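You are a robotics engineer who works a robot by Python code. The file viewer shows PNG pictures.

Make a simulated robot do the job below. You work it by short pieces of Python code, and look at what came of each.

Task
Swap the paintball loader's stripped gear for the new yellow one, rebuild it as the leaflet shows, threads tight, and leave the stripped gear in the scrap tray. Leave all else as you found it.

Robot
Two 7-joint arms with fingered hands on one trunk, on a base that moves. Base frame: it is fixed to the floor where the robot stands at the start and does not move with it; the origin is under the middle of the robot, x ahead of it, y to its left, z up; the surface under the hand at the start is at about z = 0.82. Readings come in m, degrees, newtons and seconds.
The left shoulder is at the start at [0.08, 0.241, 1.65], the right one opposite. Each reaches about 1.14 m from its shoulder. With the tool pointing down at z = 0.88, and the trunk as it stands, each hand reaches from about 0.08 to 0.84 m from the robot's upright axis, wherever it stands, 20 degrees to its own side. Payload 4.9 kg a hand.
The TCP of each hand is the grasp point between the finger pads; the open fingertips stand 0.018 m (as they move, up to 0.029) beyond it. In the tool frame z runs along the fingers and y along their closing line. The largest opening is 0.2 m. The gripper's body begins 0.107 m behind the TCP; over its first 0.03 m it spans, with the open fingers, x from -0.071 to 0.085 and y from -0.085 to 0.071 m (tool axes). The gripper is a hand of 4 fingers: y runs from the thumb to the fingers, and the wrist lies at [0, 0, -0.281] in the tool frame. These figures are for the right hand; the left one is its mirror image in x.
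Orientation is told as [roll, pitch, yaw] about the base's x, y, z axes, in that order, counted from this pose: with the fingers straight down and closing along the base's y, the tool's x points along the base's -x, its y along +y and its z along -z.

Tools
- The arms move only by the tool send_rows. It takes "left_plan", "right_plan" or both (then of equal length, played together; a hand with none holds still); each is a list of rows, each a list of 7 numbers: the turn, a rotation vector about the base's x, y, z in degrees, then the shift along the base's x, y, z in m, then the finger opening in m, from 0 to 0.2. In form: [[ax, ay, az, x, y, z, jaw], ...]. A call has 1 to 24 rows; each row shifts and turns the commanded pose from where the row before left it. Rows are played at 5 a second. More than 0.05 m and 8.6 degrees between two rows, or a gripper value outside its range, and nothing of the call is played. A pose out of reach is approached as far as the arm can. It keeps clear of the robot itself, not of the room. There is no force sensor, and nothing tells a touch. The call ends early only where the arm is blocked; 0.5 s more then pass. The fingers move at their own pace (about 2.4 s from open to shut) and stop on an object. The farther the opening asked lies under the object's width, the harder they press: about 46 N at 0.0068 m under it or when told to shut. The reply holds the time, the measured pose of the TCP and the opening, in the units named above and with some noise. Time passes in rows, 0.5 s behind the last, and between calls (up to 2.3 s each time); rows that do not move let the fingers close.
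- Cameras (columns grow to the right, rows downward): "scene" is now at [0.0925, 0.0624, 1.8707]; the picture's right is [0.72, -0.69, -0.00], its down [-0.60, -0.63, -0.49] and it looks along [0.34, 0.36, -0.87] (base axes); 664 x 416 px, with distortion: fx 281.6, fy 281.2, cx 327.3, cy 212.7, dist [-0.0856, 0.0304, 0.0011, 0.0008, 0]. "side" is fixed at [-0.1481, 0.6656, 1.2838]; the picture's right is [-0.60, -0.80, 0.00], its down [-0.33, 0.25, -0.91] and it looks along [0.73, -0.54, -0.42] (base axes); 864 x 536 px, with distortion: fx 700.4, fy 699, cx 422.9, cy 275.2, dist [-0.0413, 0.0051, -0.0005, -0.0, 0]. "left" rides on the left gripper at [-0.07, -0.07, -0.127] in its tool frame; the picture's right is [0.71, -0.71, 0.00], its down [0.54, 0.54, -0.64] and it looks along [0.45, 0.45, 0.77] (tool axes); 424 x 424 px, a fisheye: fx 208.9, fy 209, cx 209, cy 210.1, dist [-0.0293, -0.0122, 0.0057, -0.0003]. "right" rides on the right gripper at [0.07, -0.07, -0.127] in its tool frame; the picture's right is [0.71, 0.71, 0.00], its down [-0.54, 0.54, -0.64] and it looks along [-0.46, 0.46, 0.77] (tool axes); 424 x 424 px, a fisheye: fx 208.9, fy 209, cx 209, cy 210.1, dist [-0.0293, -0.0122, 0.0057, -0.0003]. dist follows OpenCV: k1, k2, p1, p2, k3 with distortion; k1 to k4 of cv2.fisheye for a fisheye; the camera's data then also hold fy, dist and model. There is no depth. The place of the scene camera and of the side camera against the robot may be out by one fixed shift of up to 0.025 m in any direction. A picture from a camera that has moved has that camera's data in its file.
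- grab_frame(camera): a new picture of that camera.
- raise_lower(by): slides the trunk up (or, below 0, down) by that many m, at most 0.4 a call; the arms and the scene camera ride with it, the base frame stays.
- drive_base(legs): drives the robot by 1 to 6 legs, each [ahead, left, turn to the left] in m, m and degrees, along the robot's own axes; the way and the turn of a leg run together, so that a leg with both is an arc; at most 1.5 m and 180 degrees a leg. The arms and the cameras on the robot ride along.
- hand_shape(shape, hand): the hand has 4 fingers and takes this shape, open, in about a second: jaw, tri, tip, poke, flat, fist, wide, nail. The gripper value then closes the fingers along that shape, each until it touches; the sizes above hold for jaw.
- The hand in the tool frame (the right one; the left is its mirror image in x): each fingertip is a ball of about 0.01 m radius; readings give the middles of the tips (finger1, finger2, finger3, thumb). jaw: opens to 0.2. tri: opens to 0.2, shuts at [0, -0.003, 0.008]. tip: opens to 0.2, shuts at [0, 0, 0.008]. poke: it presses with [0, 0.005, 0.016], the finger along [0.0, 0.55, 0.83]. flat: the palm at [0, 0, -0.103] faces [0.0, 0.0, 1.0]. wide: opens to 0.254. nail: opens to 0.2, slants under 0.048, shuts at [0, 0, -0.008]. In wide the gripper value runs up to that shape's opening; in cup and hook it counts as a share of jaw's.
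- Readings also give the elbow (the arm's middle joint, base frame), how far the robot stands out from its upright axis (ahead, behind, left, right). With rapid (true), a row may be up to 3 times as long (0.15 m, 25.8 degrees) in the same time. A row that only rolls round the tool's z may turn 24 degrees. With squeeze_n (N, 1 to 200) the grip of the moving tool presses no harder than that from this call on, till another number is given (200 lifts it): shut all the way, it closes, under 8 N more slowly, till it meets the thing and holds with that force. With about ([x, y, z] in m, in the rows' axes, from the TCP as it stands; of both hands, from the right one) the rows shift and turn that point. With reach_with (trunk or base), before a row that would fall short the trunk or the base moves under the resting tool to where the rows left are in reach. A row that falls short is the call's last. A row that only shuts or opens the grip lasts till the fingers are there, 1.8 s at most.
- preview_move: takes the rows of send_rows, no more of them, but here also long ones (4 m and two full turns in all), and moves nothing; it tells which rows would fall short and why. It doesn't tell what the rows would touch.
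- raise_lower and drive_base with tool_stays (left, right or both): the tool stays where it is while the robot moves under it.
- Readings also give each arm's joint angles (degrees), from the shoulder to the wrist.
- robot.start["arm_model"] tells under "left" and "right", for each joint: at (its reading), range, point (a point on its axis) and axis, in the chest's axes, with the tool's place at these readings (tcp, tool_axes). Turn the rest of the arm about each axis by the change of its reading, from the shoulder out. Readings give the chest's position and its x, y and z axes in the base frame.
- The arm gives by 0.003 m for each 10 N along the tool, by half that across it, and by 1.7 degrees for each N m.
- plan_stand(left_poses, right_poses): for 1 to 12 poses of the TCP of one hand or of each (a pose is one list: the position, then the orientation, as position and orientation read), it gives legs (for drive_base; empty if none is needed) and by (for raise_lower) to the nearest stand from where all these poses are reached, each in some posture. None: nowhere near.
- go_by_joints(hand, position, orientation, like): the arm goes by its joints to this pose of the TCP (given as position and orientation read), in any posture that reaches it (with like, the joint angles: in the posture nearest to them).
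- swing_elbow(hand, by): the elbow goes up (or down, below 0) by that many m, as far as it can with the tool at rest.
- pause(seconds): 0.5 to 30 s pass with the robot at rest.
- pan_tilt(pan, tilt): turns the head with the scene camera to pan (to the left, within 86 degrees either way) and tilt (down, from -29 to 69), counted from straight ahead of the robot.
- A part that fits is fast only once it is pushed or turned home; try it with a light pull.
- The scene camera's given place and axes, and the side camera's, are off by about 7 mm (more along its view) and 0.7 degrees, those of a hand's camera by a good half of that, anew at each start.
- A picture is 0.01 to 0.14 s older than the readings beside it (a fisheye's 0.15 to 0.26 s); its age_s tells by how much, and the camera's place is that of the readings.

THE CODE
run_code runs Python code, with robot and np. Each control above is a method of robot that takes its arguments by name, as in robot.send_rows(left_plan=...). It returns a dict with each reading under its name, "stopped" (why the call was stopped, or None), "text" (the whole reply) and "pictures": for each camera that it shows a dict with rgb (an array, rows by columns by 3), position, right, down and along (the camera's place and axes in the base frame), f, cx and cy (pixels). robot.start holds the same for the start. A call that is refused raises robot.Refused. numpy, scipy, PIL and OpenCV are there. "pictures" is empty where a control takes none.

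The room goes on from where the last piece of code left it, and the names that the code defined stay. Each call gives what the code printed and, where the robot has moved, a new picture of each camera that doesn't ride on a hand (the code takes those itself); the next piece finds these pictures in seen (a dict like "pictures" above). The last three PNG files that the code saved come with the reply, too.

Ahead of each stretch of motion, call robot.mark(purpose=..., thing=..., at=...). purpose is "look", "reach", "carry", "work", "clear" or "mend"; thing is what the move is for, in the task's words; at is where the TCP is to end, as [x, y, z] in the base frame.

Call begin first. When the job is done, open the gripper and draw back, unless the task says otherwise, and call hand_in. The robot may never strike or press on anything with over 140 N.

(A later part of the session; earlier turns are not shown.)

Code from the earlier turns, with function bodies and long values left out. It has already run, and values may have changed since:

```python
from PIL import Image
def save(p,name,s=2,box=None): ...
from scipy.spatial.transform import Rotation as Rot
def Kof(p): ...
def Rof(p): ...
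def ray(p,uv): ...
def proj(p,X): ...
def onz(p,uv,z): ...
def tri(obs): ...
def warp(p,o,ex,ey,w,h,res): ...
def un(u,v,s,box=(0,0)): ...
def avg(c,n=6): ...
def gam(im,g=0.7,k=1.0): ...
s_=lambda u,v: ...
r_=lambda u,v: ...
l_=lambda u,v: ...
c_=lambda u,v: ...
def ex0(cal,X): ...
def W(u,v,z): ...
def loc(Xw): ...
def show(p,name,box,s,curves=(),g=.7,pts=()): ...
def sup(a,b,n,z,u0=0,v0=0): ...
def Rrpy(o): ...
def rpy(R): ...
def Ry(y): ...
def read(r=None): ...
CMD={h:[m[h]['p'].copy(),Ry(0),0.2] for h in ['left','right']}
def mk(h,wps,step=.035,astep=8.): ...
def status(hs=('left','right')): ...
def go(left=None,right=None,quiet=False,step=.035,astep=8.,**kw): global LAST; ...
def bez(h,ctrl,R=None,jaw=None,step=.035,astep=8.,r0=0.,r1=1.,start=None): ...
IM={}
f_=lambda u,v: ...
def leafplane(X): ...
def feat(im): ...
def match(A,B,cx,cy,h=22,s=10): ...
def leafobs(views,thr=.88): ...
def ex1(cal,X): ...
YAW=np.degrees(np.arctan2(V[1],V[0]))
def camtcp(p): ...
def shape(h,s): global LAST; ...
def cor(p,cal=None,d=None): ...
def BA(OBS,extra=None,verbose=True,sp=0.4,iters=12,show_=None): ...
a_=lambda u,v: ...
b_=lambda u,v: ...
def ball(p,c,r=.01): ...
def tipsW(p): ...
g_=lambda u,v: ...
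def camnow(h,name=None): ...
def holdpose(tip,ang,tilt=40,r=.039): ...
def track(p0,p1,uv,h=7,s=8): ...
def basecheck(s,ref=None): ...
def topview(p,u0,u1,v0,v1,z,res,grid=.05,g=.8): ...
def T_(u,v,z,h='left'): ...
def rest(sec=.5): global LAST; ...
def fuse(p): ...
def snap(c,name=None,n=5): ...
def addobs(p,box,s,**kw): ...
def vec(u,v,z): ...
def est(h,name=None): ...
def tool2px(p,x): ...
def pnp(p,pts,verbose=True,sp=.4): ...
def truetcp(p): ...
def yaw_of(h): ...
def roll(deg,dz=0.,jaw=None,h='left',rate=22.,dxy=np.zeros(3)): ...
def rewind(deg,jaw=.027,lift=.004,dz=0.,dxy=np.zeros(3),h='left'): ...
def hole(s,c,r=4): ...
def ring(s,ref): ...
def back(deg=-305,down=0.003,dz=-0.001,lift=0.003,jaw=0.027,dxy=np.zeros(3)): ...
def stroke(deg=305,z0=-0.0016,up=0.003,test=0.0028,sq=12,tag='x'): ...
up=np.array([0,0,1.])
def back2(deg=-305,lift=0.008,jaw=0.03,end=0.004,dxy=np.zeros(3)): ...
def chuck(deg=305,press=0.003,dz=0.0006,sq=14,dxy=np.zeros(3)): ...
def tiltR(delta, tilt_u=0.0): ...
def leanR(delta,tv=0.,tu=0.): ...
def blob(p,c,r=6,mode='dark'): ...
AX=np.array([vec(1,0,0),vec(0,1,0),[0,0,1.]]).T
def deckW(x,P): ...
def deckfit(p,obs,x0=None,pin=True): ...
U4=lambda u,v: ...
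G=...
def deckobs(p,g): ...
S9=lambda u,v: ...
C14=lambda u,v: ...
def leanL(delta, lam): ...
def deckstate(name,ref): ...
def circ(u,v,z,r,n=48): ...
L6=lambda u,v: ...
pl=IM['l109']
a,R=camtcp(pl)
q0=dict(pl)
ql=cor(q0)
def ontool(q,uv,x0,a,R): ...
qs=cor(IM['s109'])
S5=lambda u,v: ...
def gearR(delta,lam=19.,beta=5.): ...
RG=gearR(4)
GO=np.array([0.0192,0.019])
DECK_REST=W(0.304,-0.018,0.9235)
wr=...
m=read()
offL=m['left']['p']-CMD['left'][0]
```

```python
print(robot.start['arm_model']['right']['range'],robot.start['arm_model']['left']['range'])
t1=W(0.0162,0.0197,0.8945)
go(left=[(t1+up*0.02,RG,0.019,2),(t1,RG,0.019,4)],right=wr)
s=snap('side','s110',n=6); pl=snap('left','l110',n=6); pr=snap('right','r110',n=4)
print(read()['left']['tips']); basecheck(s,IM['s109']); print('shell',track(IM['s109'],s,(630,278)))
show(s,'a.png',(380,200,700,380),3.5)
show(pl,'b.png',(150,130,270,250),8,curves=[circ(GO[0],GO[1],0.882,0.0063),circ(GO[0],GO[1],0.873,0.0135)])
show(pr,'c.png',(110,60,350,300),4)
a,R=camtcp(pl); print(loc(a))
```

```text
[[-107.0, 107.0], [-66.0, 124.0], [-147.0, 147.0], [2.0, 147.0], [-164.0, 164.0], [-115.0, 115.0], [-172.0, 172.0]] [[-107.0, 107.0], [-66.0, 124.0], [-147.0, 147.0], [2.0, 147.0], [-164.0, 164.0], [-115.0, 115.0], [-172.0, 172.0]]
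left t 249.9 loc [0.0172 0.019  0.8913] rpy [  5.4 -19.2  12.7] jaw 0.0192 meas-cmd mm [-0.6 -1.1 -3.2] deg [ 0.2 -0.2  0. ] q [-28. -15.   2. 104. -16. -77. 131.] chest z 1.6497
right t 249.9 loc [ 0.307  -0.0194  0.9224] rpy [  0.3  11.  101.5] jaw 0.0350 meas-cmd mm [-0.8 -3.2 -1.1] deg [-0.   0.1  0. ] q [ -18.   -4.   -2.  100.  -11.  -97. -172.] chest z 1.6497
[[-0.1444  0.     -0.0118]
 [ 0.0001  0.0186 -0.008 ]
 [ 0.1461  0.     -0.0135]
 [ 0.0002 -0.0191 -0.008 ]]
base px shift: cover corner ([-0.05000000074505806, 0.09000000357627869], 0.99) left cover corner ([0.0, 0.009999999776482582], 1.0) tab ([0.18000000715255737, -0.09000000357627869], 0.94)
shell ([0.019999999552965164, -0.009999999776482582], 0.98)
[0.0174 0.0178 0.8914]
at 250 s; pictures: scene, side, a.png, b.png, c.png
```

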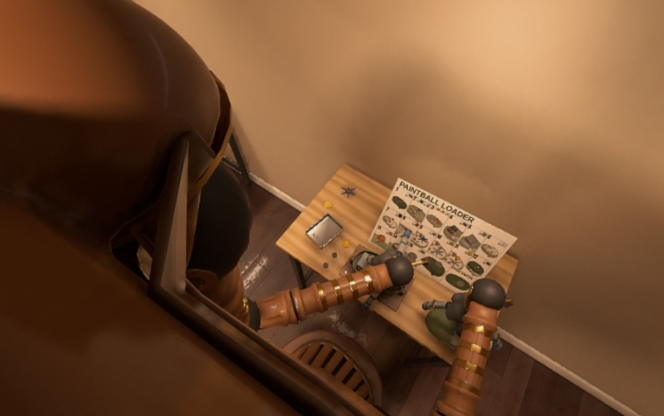

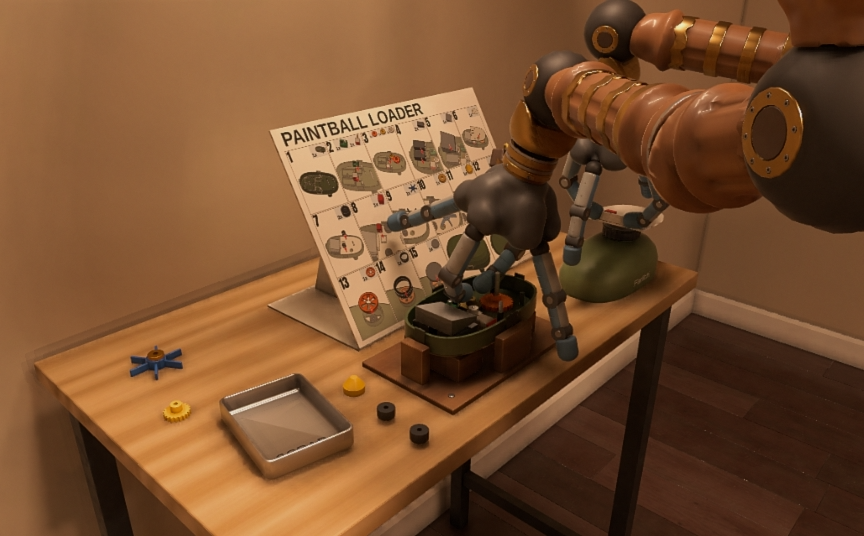

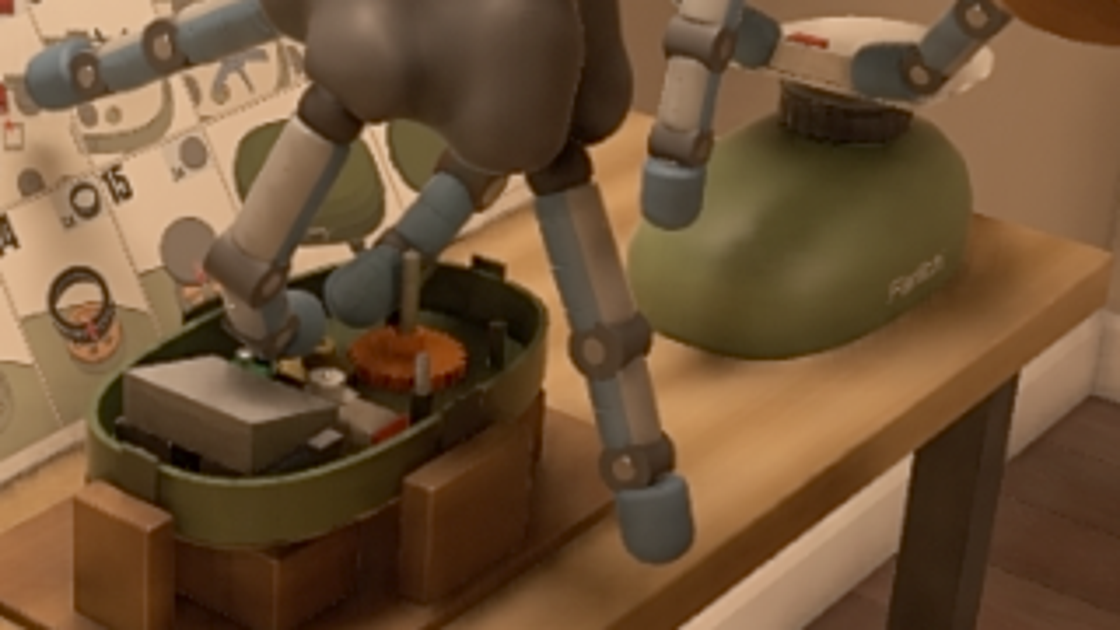

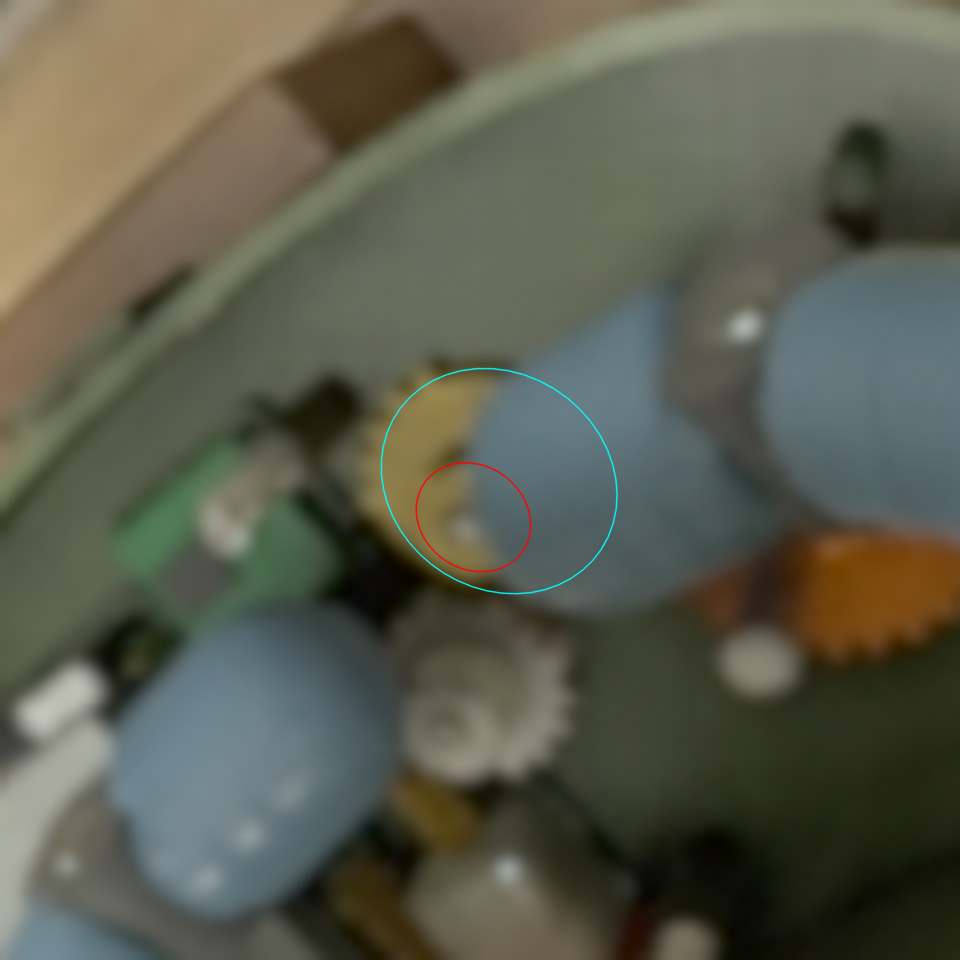

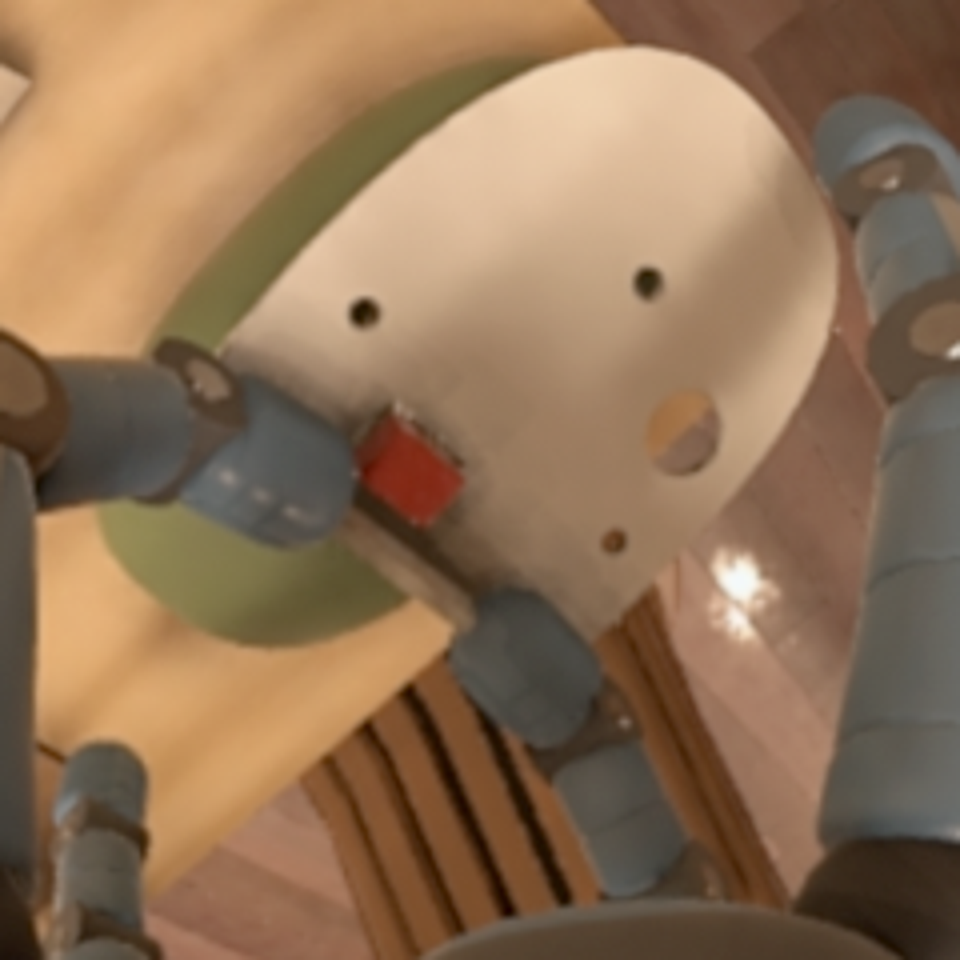

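```python
G['r110']=deckobs(IM['r110'],dict(SB=U4(365,313),SF=U4(613,541),SH=U4(648,284),BH=U4(684,432),RED=U4(412,475)))
x,rel,res,pin=deckfit(IM['r110'],G['r110']); print('deck',x.round(4),rel.as_euler('yxz',degrees=True).round(1),pin,res.max())
pinW=onz(cor(pl),np.array(un(464,528,8,(150,130))),0.882); print('pin',loc(pinW),'rel',loc(pinW)-loc(a))
d=loc(pinW)-loc(a)
p,R,j=CMD['left']; p1=p+vec(d[0],d[1]+0.0003,-0.0102)
go(left=[(p1+up*0.005,R,0.019,1),(p1,R,0.019,2),(None,None,None,1)])
s=snap('side','s111',n=6); pl=snap('left','l111',n=6)
print(read()['left']['tips']); basecheck(s,IM['s109']); a,R=camtcp(pl); print(loc(a))
show(s,'a.png',(400,230,600,380),5)
show(pl,'b.png',(150,130,270,250),8,curves=[circ(GO[0],GO[1],0.882,0.0063),circ(GO[0],GO[1],0.873,0.0135)])
```

```text
deck [ 0.326  -0.0191  0.9177 -1.4629  3.0082  2.0002] [-166.     0.9  178.8] [-0.0008 -0.001  -0.0037] 1.5
pin [0.0176 0.0186 0.882 ] rel [ 0.0002  0.0008 -0.0094]
left t 251.5 loc [0.0189 0.0206 0.8824] rpy [  5.4 -19.   12.7] jaw 0.0189 meas-cmd mm [ 0.2 -2.4 -1.9] deg [ 0.1 -0.   0. ] q [-28. -14.   2. 102. -16. -76. 131.] chest z 1.6497
[[-0.1444  0.     -0.0118]
 [ 0.0001  0.0186 -0.008 ]
 [ 0.1461  0.     -0.0135]
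 [ 0.0002 -0.0191 -0.008 ]]
base px shift: cover corner ([0.07999999821186066, 0.07999999821186066], 0.99) left cover corner ([0.019999999552965164, 0.019999999552965164], 1.0) tab ([0.1599999964237213, -0.07000000029802322], 0.94)
[0.0183 0.0197 0.882 ]
at 251 s; pictures: scene, side, a.png, b.png
```

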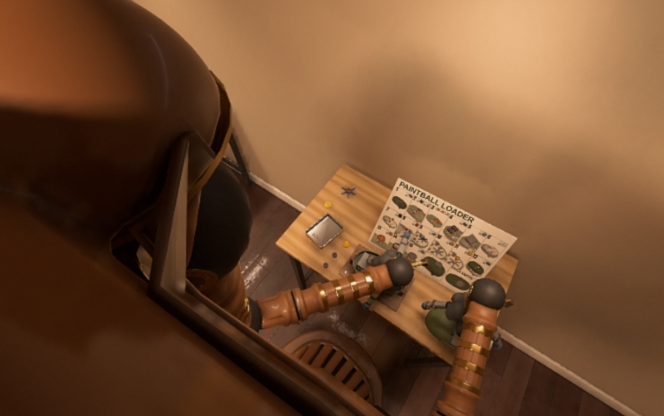

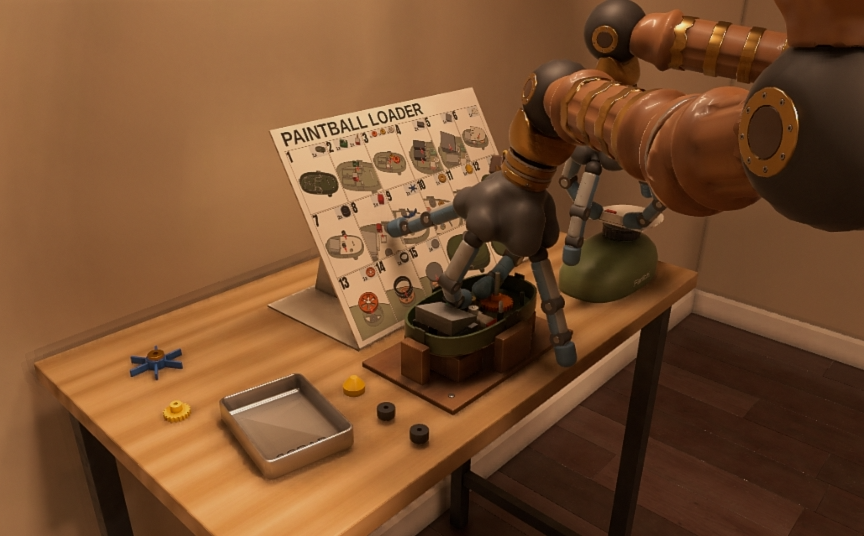

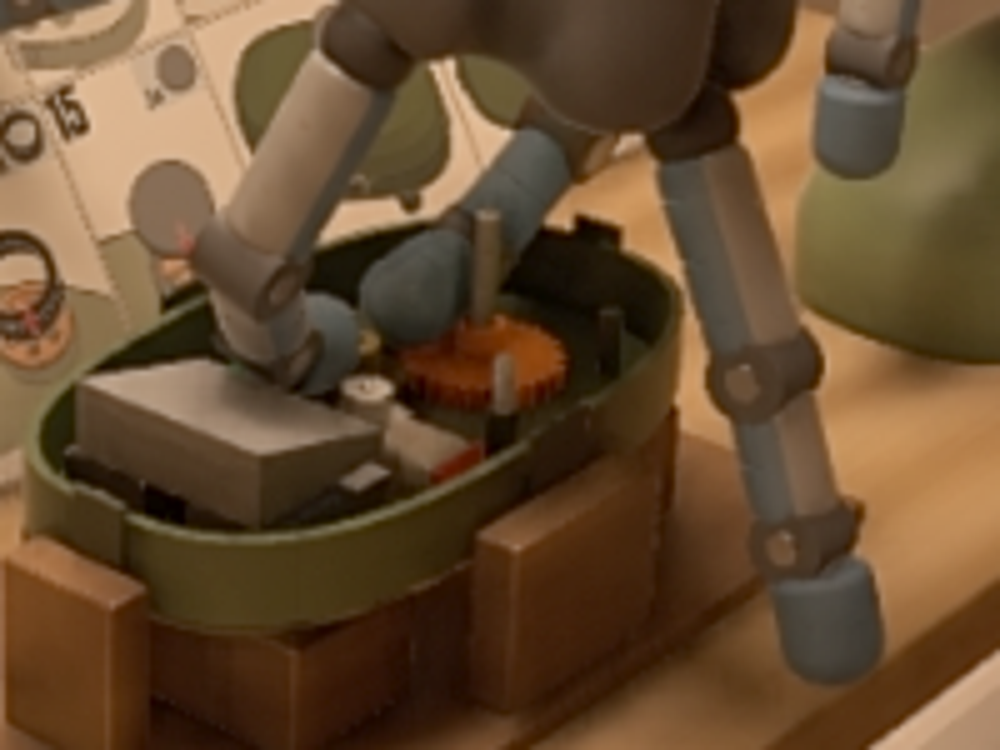

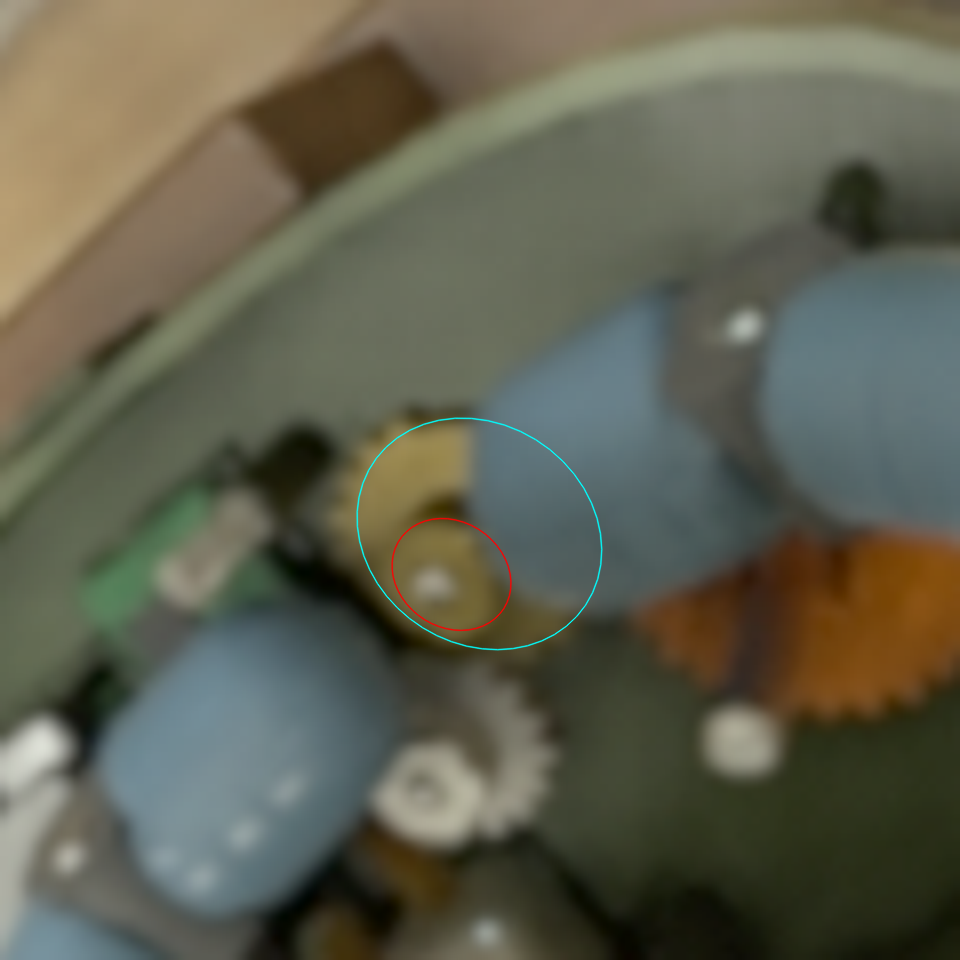

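```python
p,R,j=CMD['left']; p1=p-up*0.0016
go(left=[(p1,R,0.019,1),(None,None,0.002,1),(None,None,0.002,1)],squeeze_n=8)
GEAR_HOME=[CMD['left'][0].copy(),CMD['left'][1].copy()]
s=snap('side','s112',n=6); pl=snap('left','l112',n=8)
print(read()['left']['tips']); basecheck(s,IM['s109']); a,R=camtcp(pl); print(loc(a))
robot.mark(purpose='carry',thing='stripped gear',at=list(W(-0.272,0.035,0.846)))
p,R,j=CMD['left']
go(left=[(p+up*0.004,R,None,1),(p+up*0.010,R,None,1),(p+up*0.021,R,None,1),(None,None,None,1)])
s=snap('side','s113',n=8); pl=snap('left','l113',n=8)
print(read()['left']['tips']); basecheck(s,IM['s109']); a,R=camtcp(pl); print(loc(a))
show(s,'a.png',(430,255,530,335),9,g=.6)
a1=show(IM['l112'],None,(165,160,255,250),7); a2=show(pl,None,(165,160,255,250),7); Image.fromarray(np.hstack([a1,a2])).save('b.png')
```

```text
left t 253.1 loc [0.0178 0.0193 0.882 ] rpy [  5.2 -19.   12.7] jaw 0.0077 meas-cmd mm [-1.2 -1.6 -0.7] deg [-0.1 -0.1 -0. ] q [-28. -14.   2. 102. -16. -76. 132.] chest z 1.6497
[[-0.132  -0.0007 -0.0013]
 [ 0.      0.0138 -0.0081]
 [ 0.1344  0.0007 -0.0042]
 [ 0.0003 -0.0124 -0.0077]]
base px shift: cover corner ([0.07999999821186066, 0.019999999552965164], 1.0) left cover corner ([0.0, -0.0], 1.0) tab ([0.12999999523162842, -0.11999999731779099], 0.93)
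[0.0182 0.0186 0.8806]
left t 254.4 loc [0.0165 0.019  0.9001] rpy [  5.2 -19.   12.7] jaw 0.0067 meas-cmd mm [-1.8 -0.4 -3.6] deg [-0.1 -0.1 -0. ] q [-27. -15.   2. 105. -16. -78. 131.] chest z 1.6497
[[-0.1236  0.0007  0.0037]
 [ 0.      0.0138 -0.0081]
 [ 0.1191  0.0001  0.0056]
 [-0.0004 -0.0126 -0.0078]]
base px shift: cover corner ([0.10999999940395355, -0.03999999910593033], 0.99) left cover corner ([-0.20000000298023224, 0.03999999910593033], 0.99) tab ([0.11999999731779099, -0.14000000059604645], 0.9)
[0.0166 0.0186 0.8996]
at 254 s; pictures: scene, side, a.png, b.png
```

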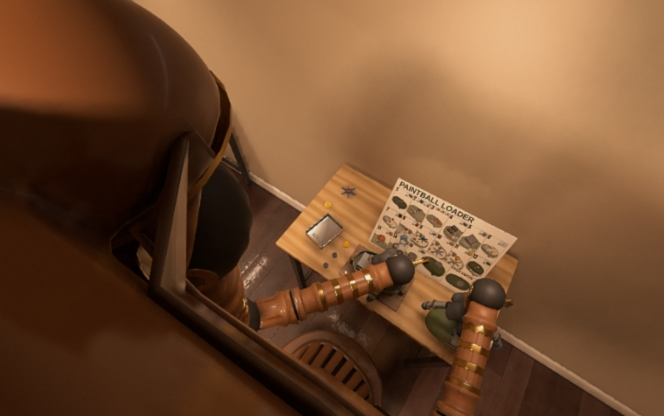

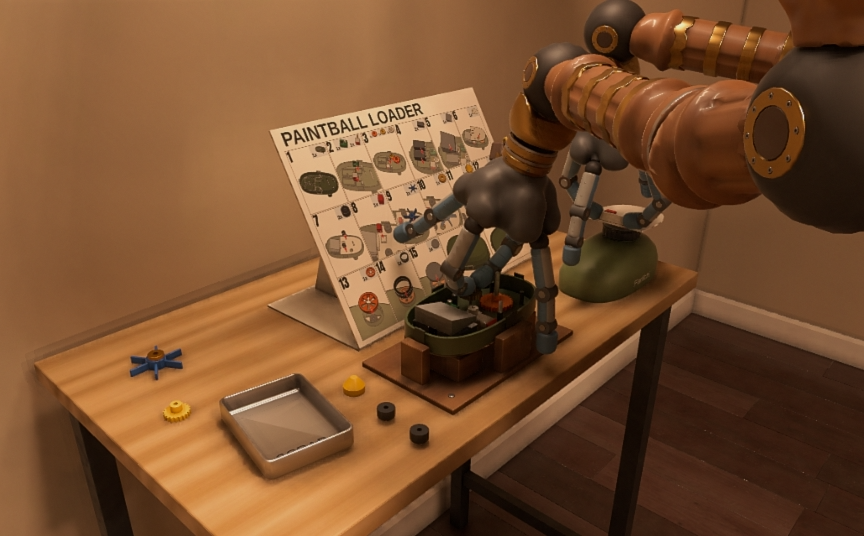

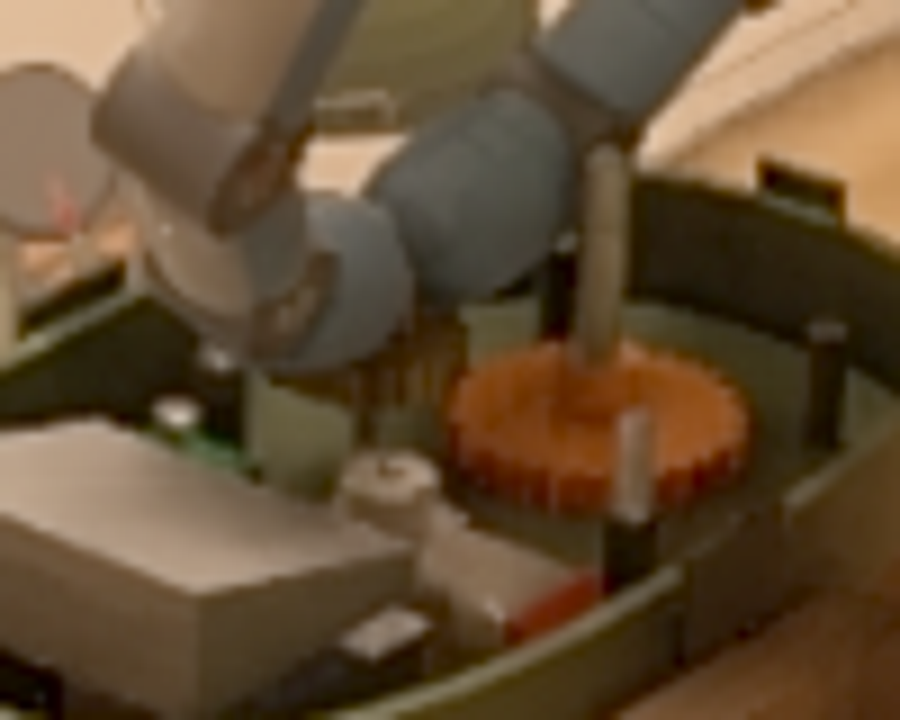

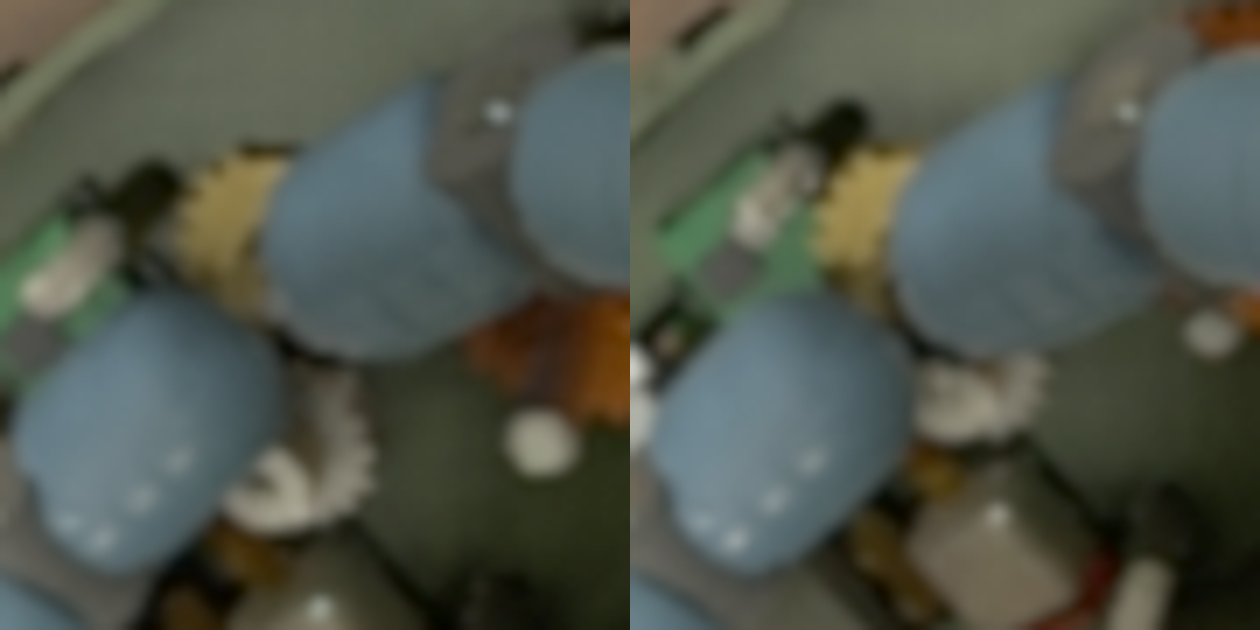

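```python
tray=T_(-0.283,0.030,0.846); tray[2]=0.8465
robot.mark(purpose='carry',thing='stripped gear',at=list(tray))
p,R,j=CMD['left']
w=bez('left',[p+up*0.11,T_(-0.10,0.0,1.0),T_(-0.29,0.03,1.0),T_(-0.283,0.03,0.92),tray+up*0.012],Ry(YAW-102),None,r0=0.12,r1=0.8)
def sweep(w,r=(0.112,0.146),zt=(0.008,-0.013)):
    for a in w:
        print(loc(a[0]).round(3),[loc(a[0]+a[1]@np.array([sg*r[i],0,zt[i]])).round(3).tolist() for sg in(1,-1) for i in (0,)])
sweep(w)
```

```text
[0.016 0.021 0.913] [[0.019, -0.083, 0.869], [0.011, 0.129, 0.942]]
[0.014 0.021 0.924] [[0.018, -0.083, 0.881], [0.009, 0.129, 0.953]]
[0.011 0.02  0.937] [[0.014, -0.083, 0.893], [0.006, 0.128, 0.966]]
[0.004 0.019 0.95 ] [[0.007, -0.084, 0.906], [-0.001, 0.128, 0.978]]
[-0.007  0.019  0.961] [[-0.013, -0.085, 0.919], [-0.002, 0.127, 0.988]]
[-0.021  0.018  0.971] [[-0.039, -0.086, 0.931], [-0.004, 0.126, 0.996]]
[-0.038  0.017  0.978] [[-0.068, -0.084, 0.941], [-0.008, 0.123, 1.001]]
[-0.056  0.017  0.983] [[-0.099, -0.081, 0.949], [-0.014, 0.119, 1.003]]
[-0.076  0.017  0.987] [[-0.131, -0.076, 0.955], [-0.021, 0.113, 1.003]]
[-0.096  0.017  0.988] [[-0.163, -0.068, 0.959], [-0.029, 0.106, 1.002]]
[-0.117  0.017  0.988] [[-0.195, -0.059, 0.962], [-0.039, 0.097, 0.999]]
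[-0.138  0.018  0.987] [[-0.226, -0.048, 0.964], [-0.05, 0.087, 0.994]]
[-0.159  0.019  0.984] [[-0.255, -0.035, 0.965], [-0.062, 0.076, 0.989]]
[-0.18   0.021  0.98 ] [[-0.283, -0.021, 0.963], [-0.076, 0.064, 0.982]]
[-0.2    0.022  0.975] [[-0.308, -0.006, 0.96], [-0.091, 0.051, 0.974]]
[-0.219  0.024  0.968] [[-0.33, 0.01, 0.956], [-0.108, 0.039, 0.964]]
[-0.237  0.025  0.959] [[-0.348, 0.025, 0.949], [-0.124, 0.026, 0.954]]
[-0.252  0.027  0.948] [[-0.363, 0.04, 0.939], [-0.141, 0.014, 0.941]]
[-0.265  0.029  0.936] [[-0.375, 0.052, 0.928], [-0.156, 0.005, 0.928]]
[-0.275  0.03   0.921] [[-0.384, 0.053, 0.913], [-0.165, 0.007, 0.913]]
[-0.281  0.031  0.907] [[-0.39, 0.054, 0.899], [-0.171, 0.007, 0.899]]
[-0.284  0.031  0.892] [[-0.393, 0.054, 0.884], [-0.174, 0.008, 0.884]]
[-0.285  0.031  0.879] [[-0.394, 0.055, 0.871], [-0.175, 0.008, 0.871]]
[-0.285  0.031  0.868] [[-0.395, 0.055, 0.86], [-0.175, 0.008, 0.86]]
[-0.285  0.031  0.858] [[-0.395, 0.055, 0.85], [-0.175, 0.008, 0.85]]
at 254 s; pictures: none, as the robot has not moved
```

```python
go(left=w+[(tray+up*0.004,None,None,1),(tray,None,None,1)])
s=snap('side','s114',n=8); pl=snap('left','l114',n=5)
print(read()['left']['tips'])
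show(s,'a.png',(150,300,450,500),4)
show(s,'b.png',(430,265,545,345),9,g=.6)
show(pl,'c.png',(0,0,424,424),2.4)
```

```text
left t 261.4 loc [-0.2821  0.0307  0.8449] rpy [ -0.1   0.  -91.7] jaw 0.0062 meas-cmd mm [-0.3 -3.  -1.6] deg [ 0.   0.1 -0.1] q [-50. -18.  60.  92.  16. -83. -12.] chest z 1.6492
[[-0.129   0.     -0.0011]
 [ 0.0008  0.0129 -0.008 ]
 [ 0.1167  0.0001  0.0062]
 [-0.0004 -0.0126 -0.0078]]
at 261 s; pictures: scene, side, a.png, b.png, c.png
```

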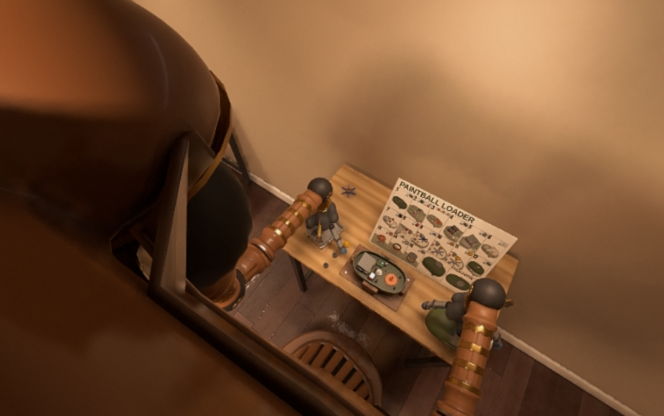

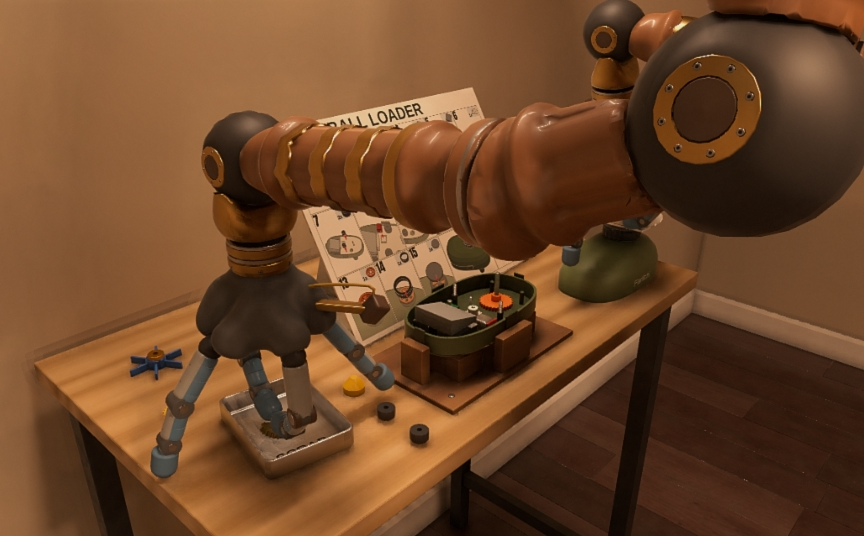

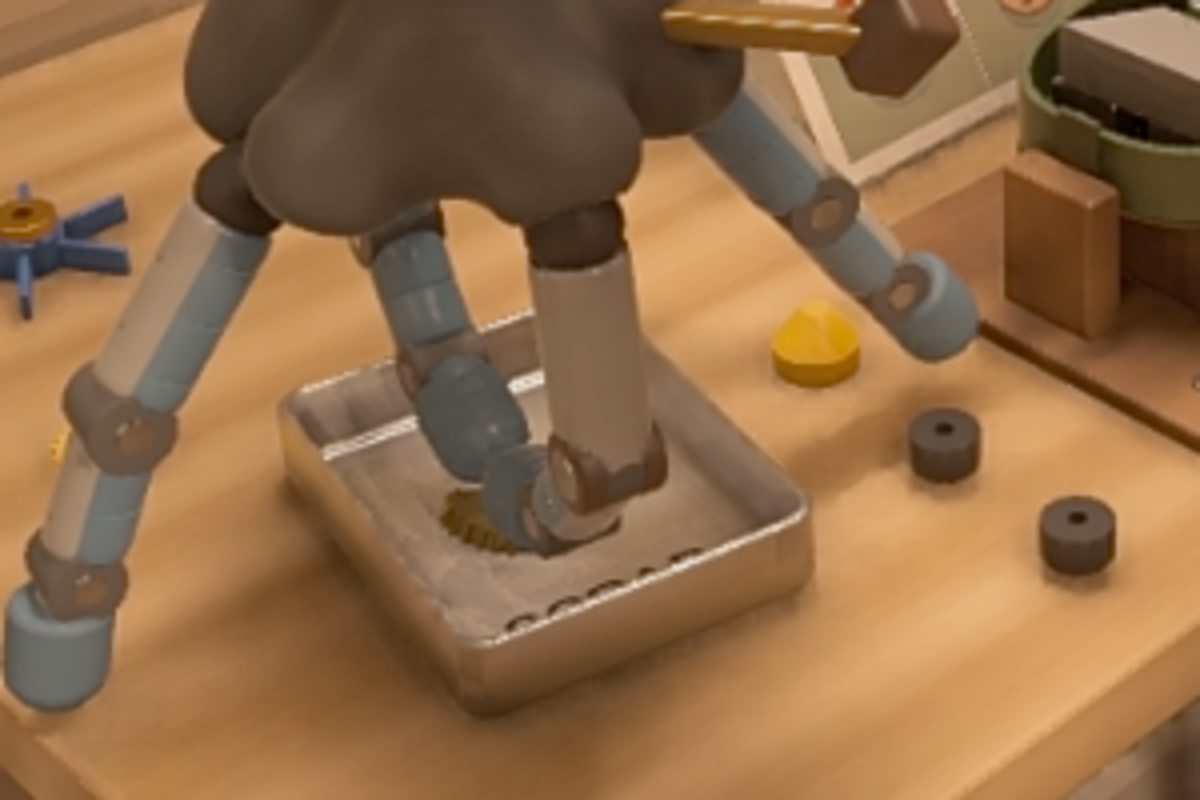

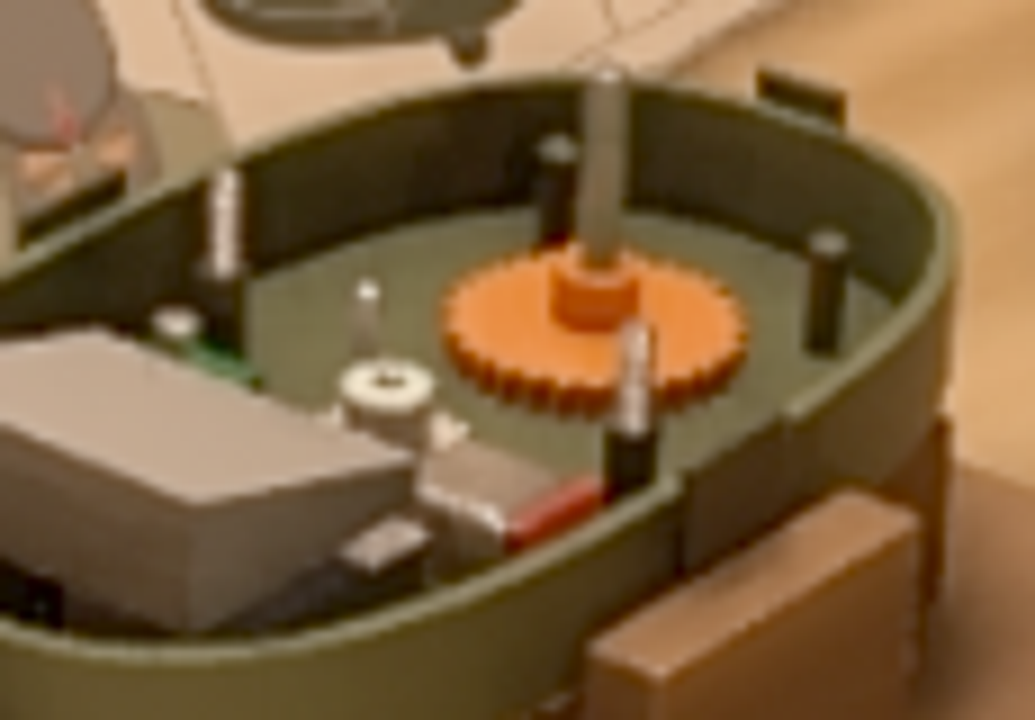

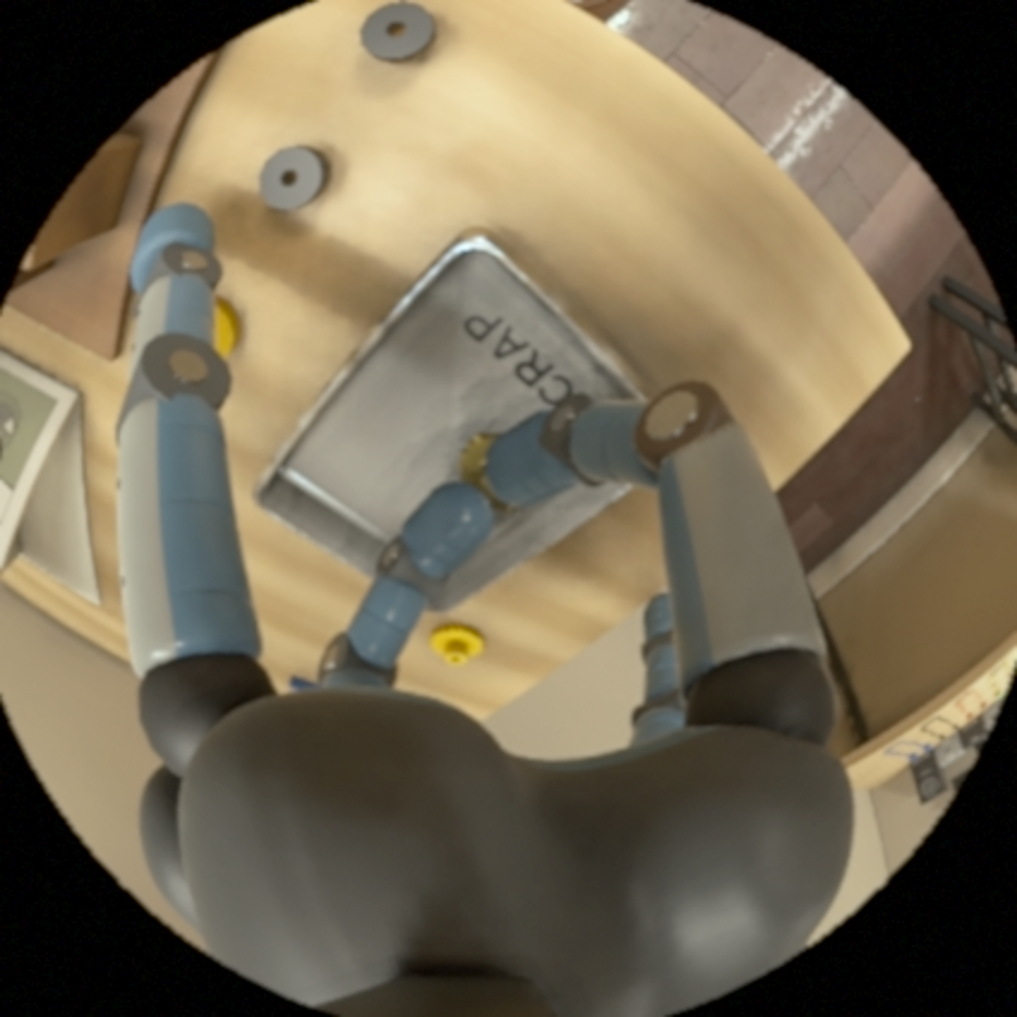

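```python
PIN_PX=np.array(un(367,290,9,(430,265)))
c_new=np.array(un(375,277,24,(160,392))); c_l=np.array(un(456,659,2.4,(0,0)))
r=tri([(cor(IM['s108']),c_new),(cor(pl),c_l)]); print(loc(r[0]),r[1],loc(onz(cor(IM['s108']),c_new,0.836)))
NG=loc(onz(cor(IM['s108']),c_new,0.836))
robot.mark(purpose='clear',thing='stripped gear',at=list(T_(-0.283,0.03,0.88)))
p,R,j=CMD['left']
go(left=[(p,R,0.02,1),(p+up*0.004,R,0.022,1)],quiet=True)
robot.mark(purpose='reach',thing='new yellow gear',at=list(W(NG[0],NG[1],0.835)))
RN=gearR(-90); hov=W(NG[0]-0.001,NG[1]+0.001,0.849)
w=bez('left',[p+up*0.07,W(-0.335,0.149,0.92),hov],RN,0.022,r0=0.25,r1=0.9,step=0.028)
sweep(w,(0.146,),(-0.013,))
```

```text
[-0.3337  0.1491  0.8336] [0.0008, 0.0008] [-0.3348  0.147   0.836 ]
[-0.286  0.033  0.864] [[-0.429, 0.064, 0.877], [-0.143, 0.003, 0.877]]
[-0.289  0.041  0.88 ] [[-0.432, 0.072, 0.893], [-0.146, 0.011, 0.893]]
[-0.296  0.058  0.893] [[-0.44, 0.086, 0.903], [-0.153, 0.029, 0.909]]
[-0.305  0.079  0.9  ] [[-0.45, 0.102, 0.9], [-0.163, 0.056, 0.926]]
[-0.315  0.102  0.9  ] [[-0.461, 0.119, 0.89], [-0.174, 0.085, 0.936]]
[-0.325  0.124  0.893] [[-0.469, 0.135, 0.872], [-0.186, 0.111, 0.939]]
[-0.332  0.139  0.879] [[-0.475, 0.145, 0.849], [-0.196, 0.132, 0.933]]
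[-0.335  0.147  0.862] [[-0.477, 0.15, 0.827], [-0.201, 0.142, 0.922]]
[-0.336  0.148  0.849] [[-0.478, 0.151, 0.814], [-0.202, 0.143, 0.909]]
at 263 s; pictures: scene, side
```

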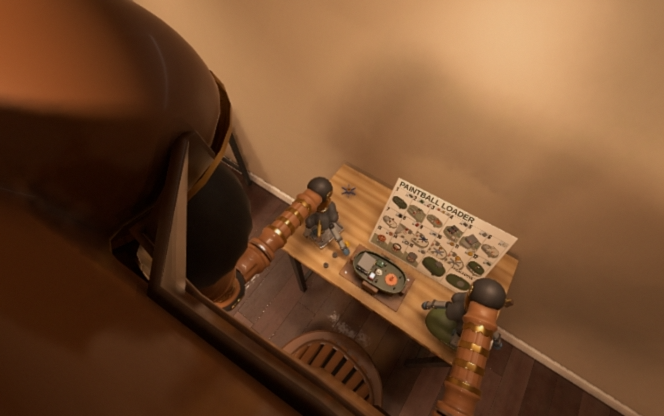

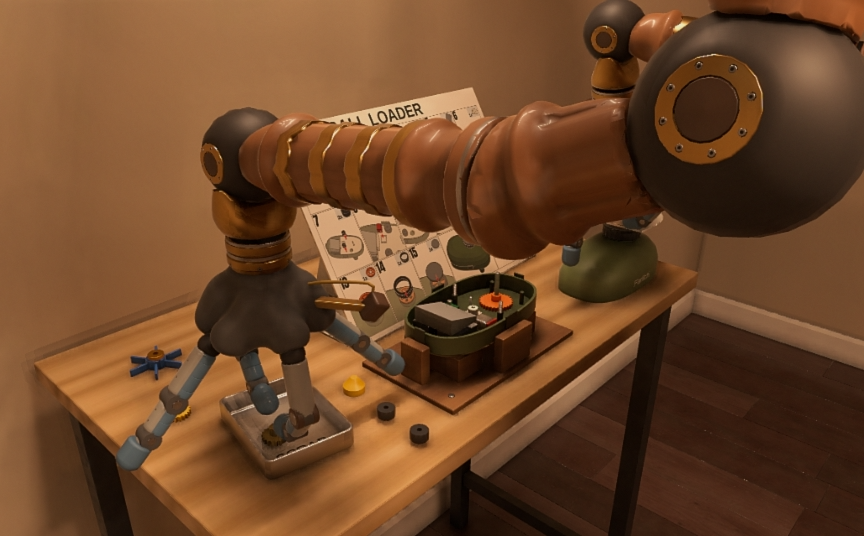

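```python
go(left=w+[(None,None,None,1)],squeeze_n=200)
s=snap('side','s115',n=6); pl=snap('left','l115',n=6); a,R=camtcp(pl); print(loc(a))
show(s,'a.png',(60,280,380,500),3.5)
show(pl,'b.png',(160,140,260,240),9,curves=[circ(-0.334,0.148,0.835,0.0063),circ(-0.334,0.148,0.8268,0.015)])
```

```text
left t 265.7 loc [-0.3346  0.1474  0.8461] rpy [  5.2 -19.  -81.2] jaw 0.0223 meas-cmd mm [-0.4 -1.3 -2.9] deg [-0.1  0.1  0.1] q [-95. -25. 108.  66.  45. -76. -17.] chest z 1.6495
[-0.3347  0.1475  0.846 ]
at 266 s; pictures: scene, side, a.png, b.png
```

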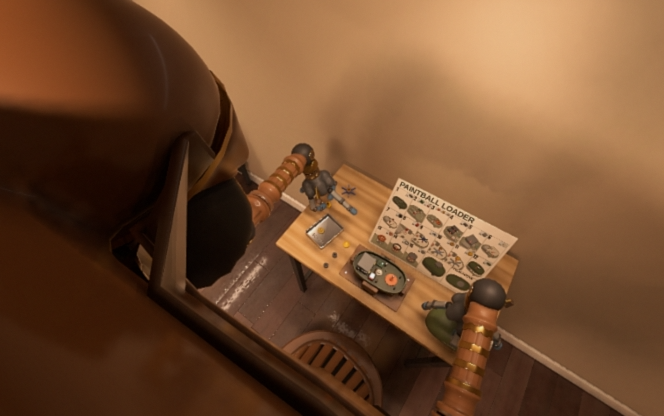

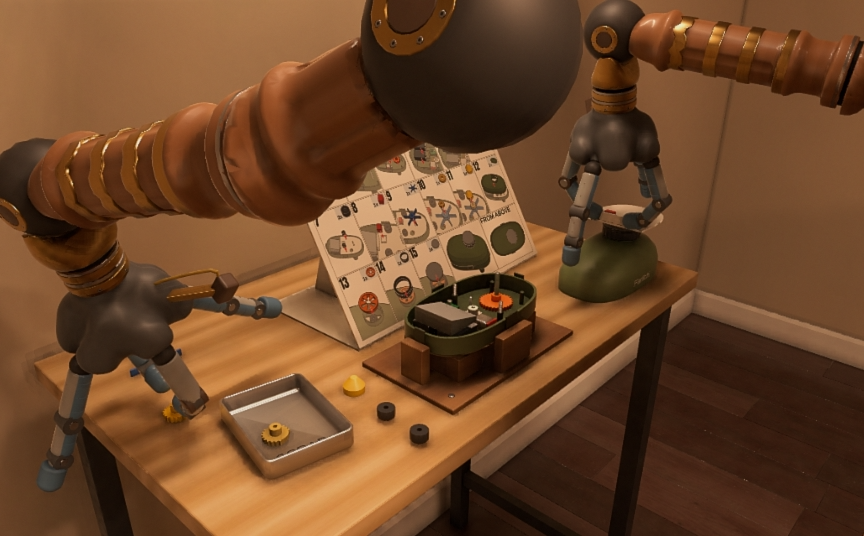

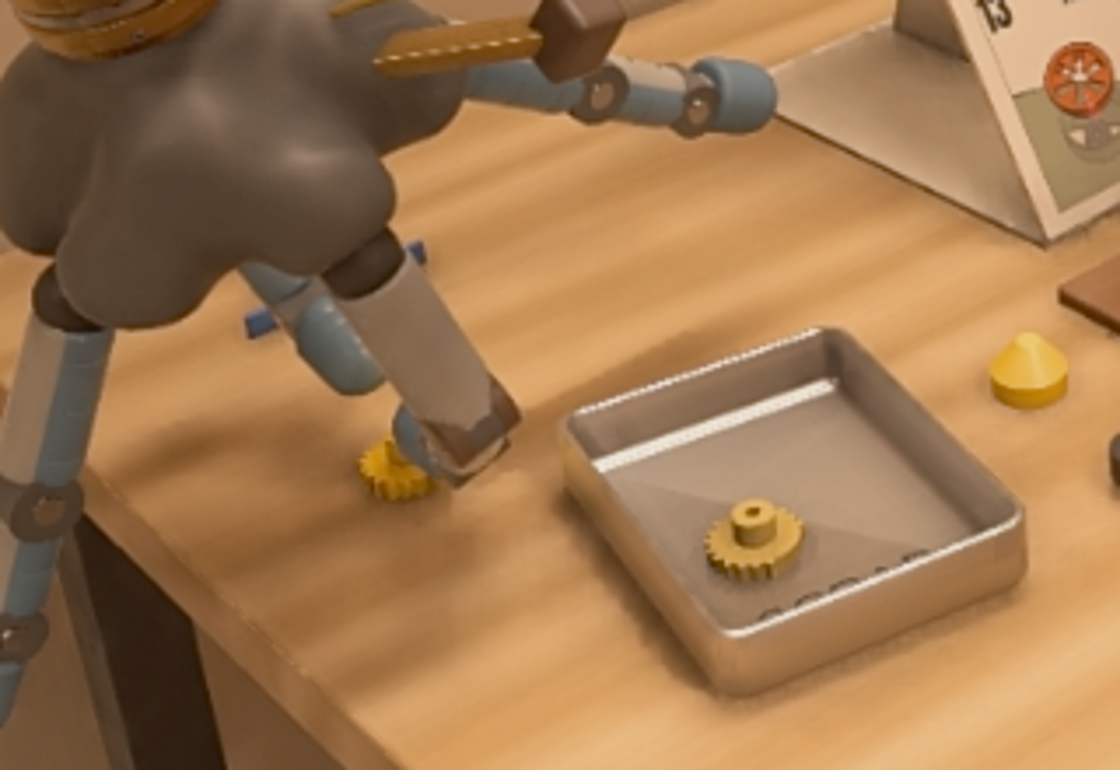

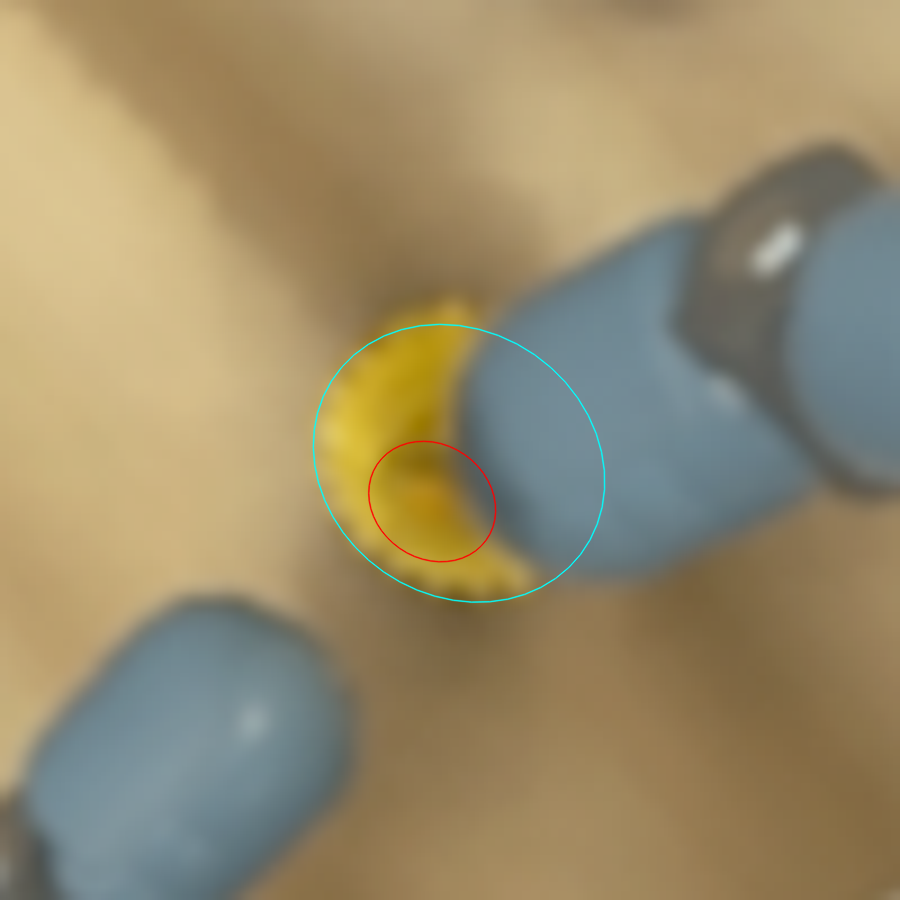

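```python
p,R,j=CMD['left']; p1=p+vec(0.0009,0.0,-0.0128)
go(left=[(p1+up*0.005,R,0.021,1),(p1,R,0.021,1),(None,None,None,1)])
pl=snap('left','l116',n=6); a,R=camtcp(pl); print(loc(a)); print(read()['left']['tips'])
a1=show(IM['l111'],None,(170,165,240,235),9); a2=show(pl,None,(170,165,240,235),9); Image.fromarray(np.hstack([a1,a2])).save('b.png')
```

```text
left t 266.4 loc [-0.3338  0.1477  0.8322] rpy [  5.2 -18.9 -81.2] jaw 0.0223 meas-cmd mm [-0.1 -1.1 -4. ] deg [0.  0.1 0.1] q [-96. -26. 108.  64.  46. -73. -17.] chest z 1.6495
[-0.3337  0.1478  0.8324]
[[-0.146  -0.0001 -0.0134]
 [ 0.0006  0.0211 -0.0078]
 [ 0.1457  0.0003 -0.0126]
 [ 0.0001 -0.0206 -0.0081]]
at 266 s; pictures: scene, side, b.png
```

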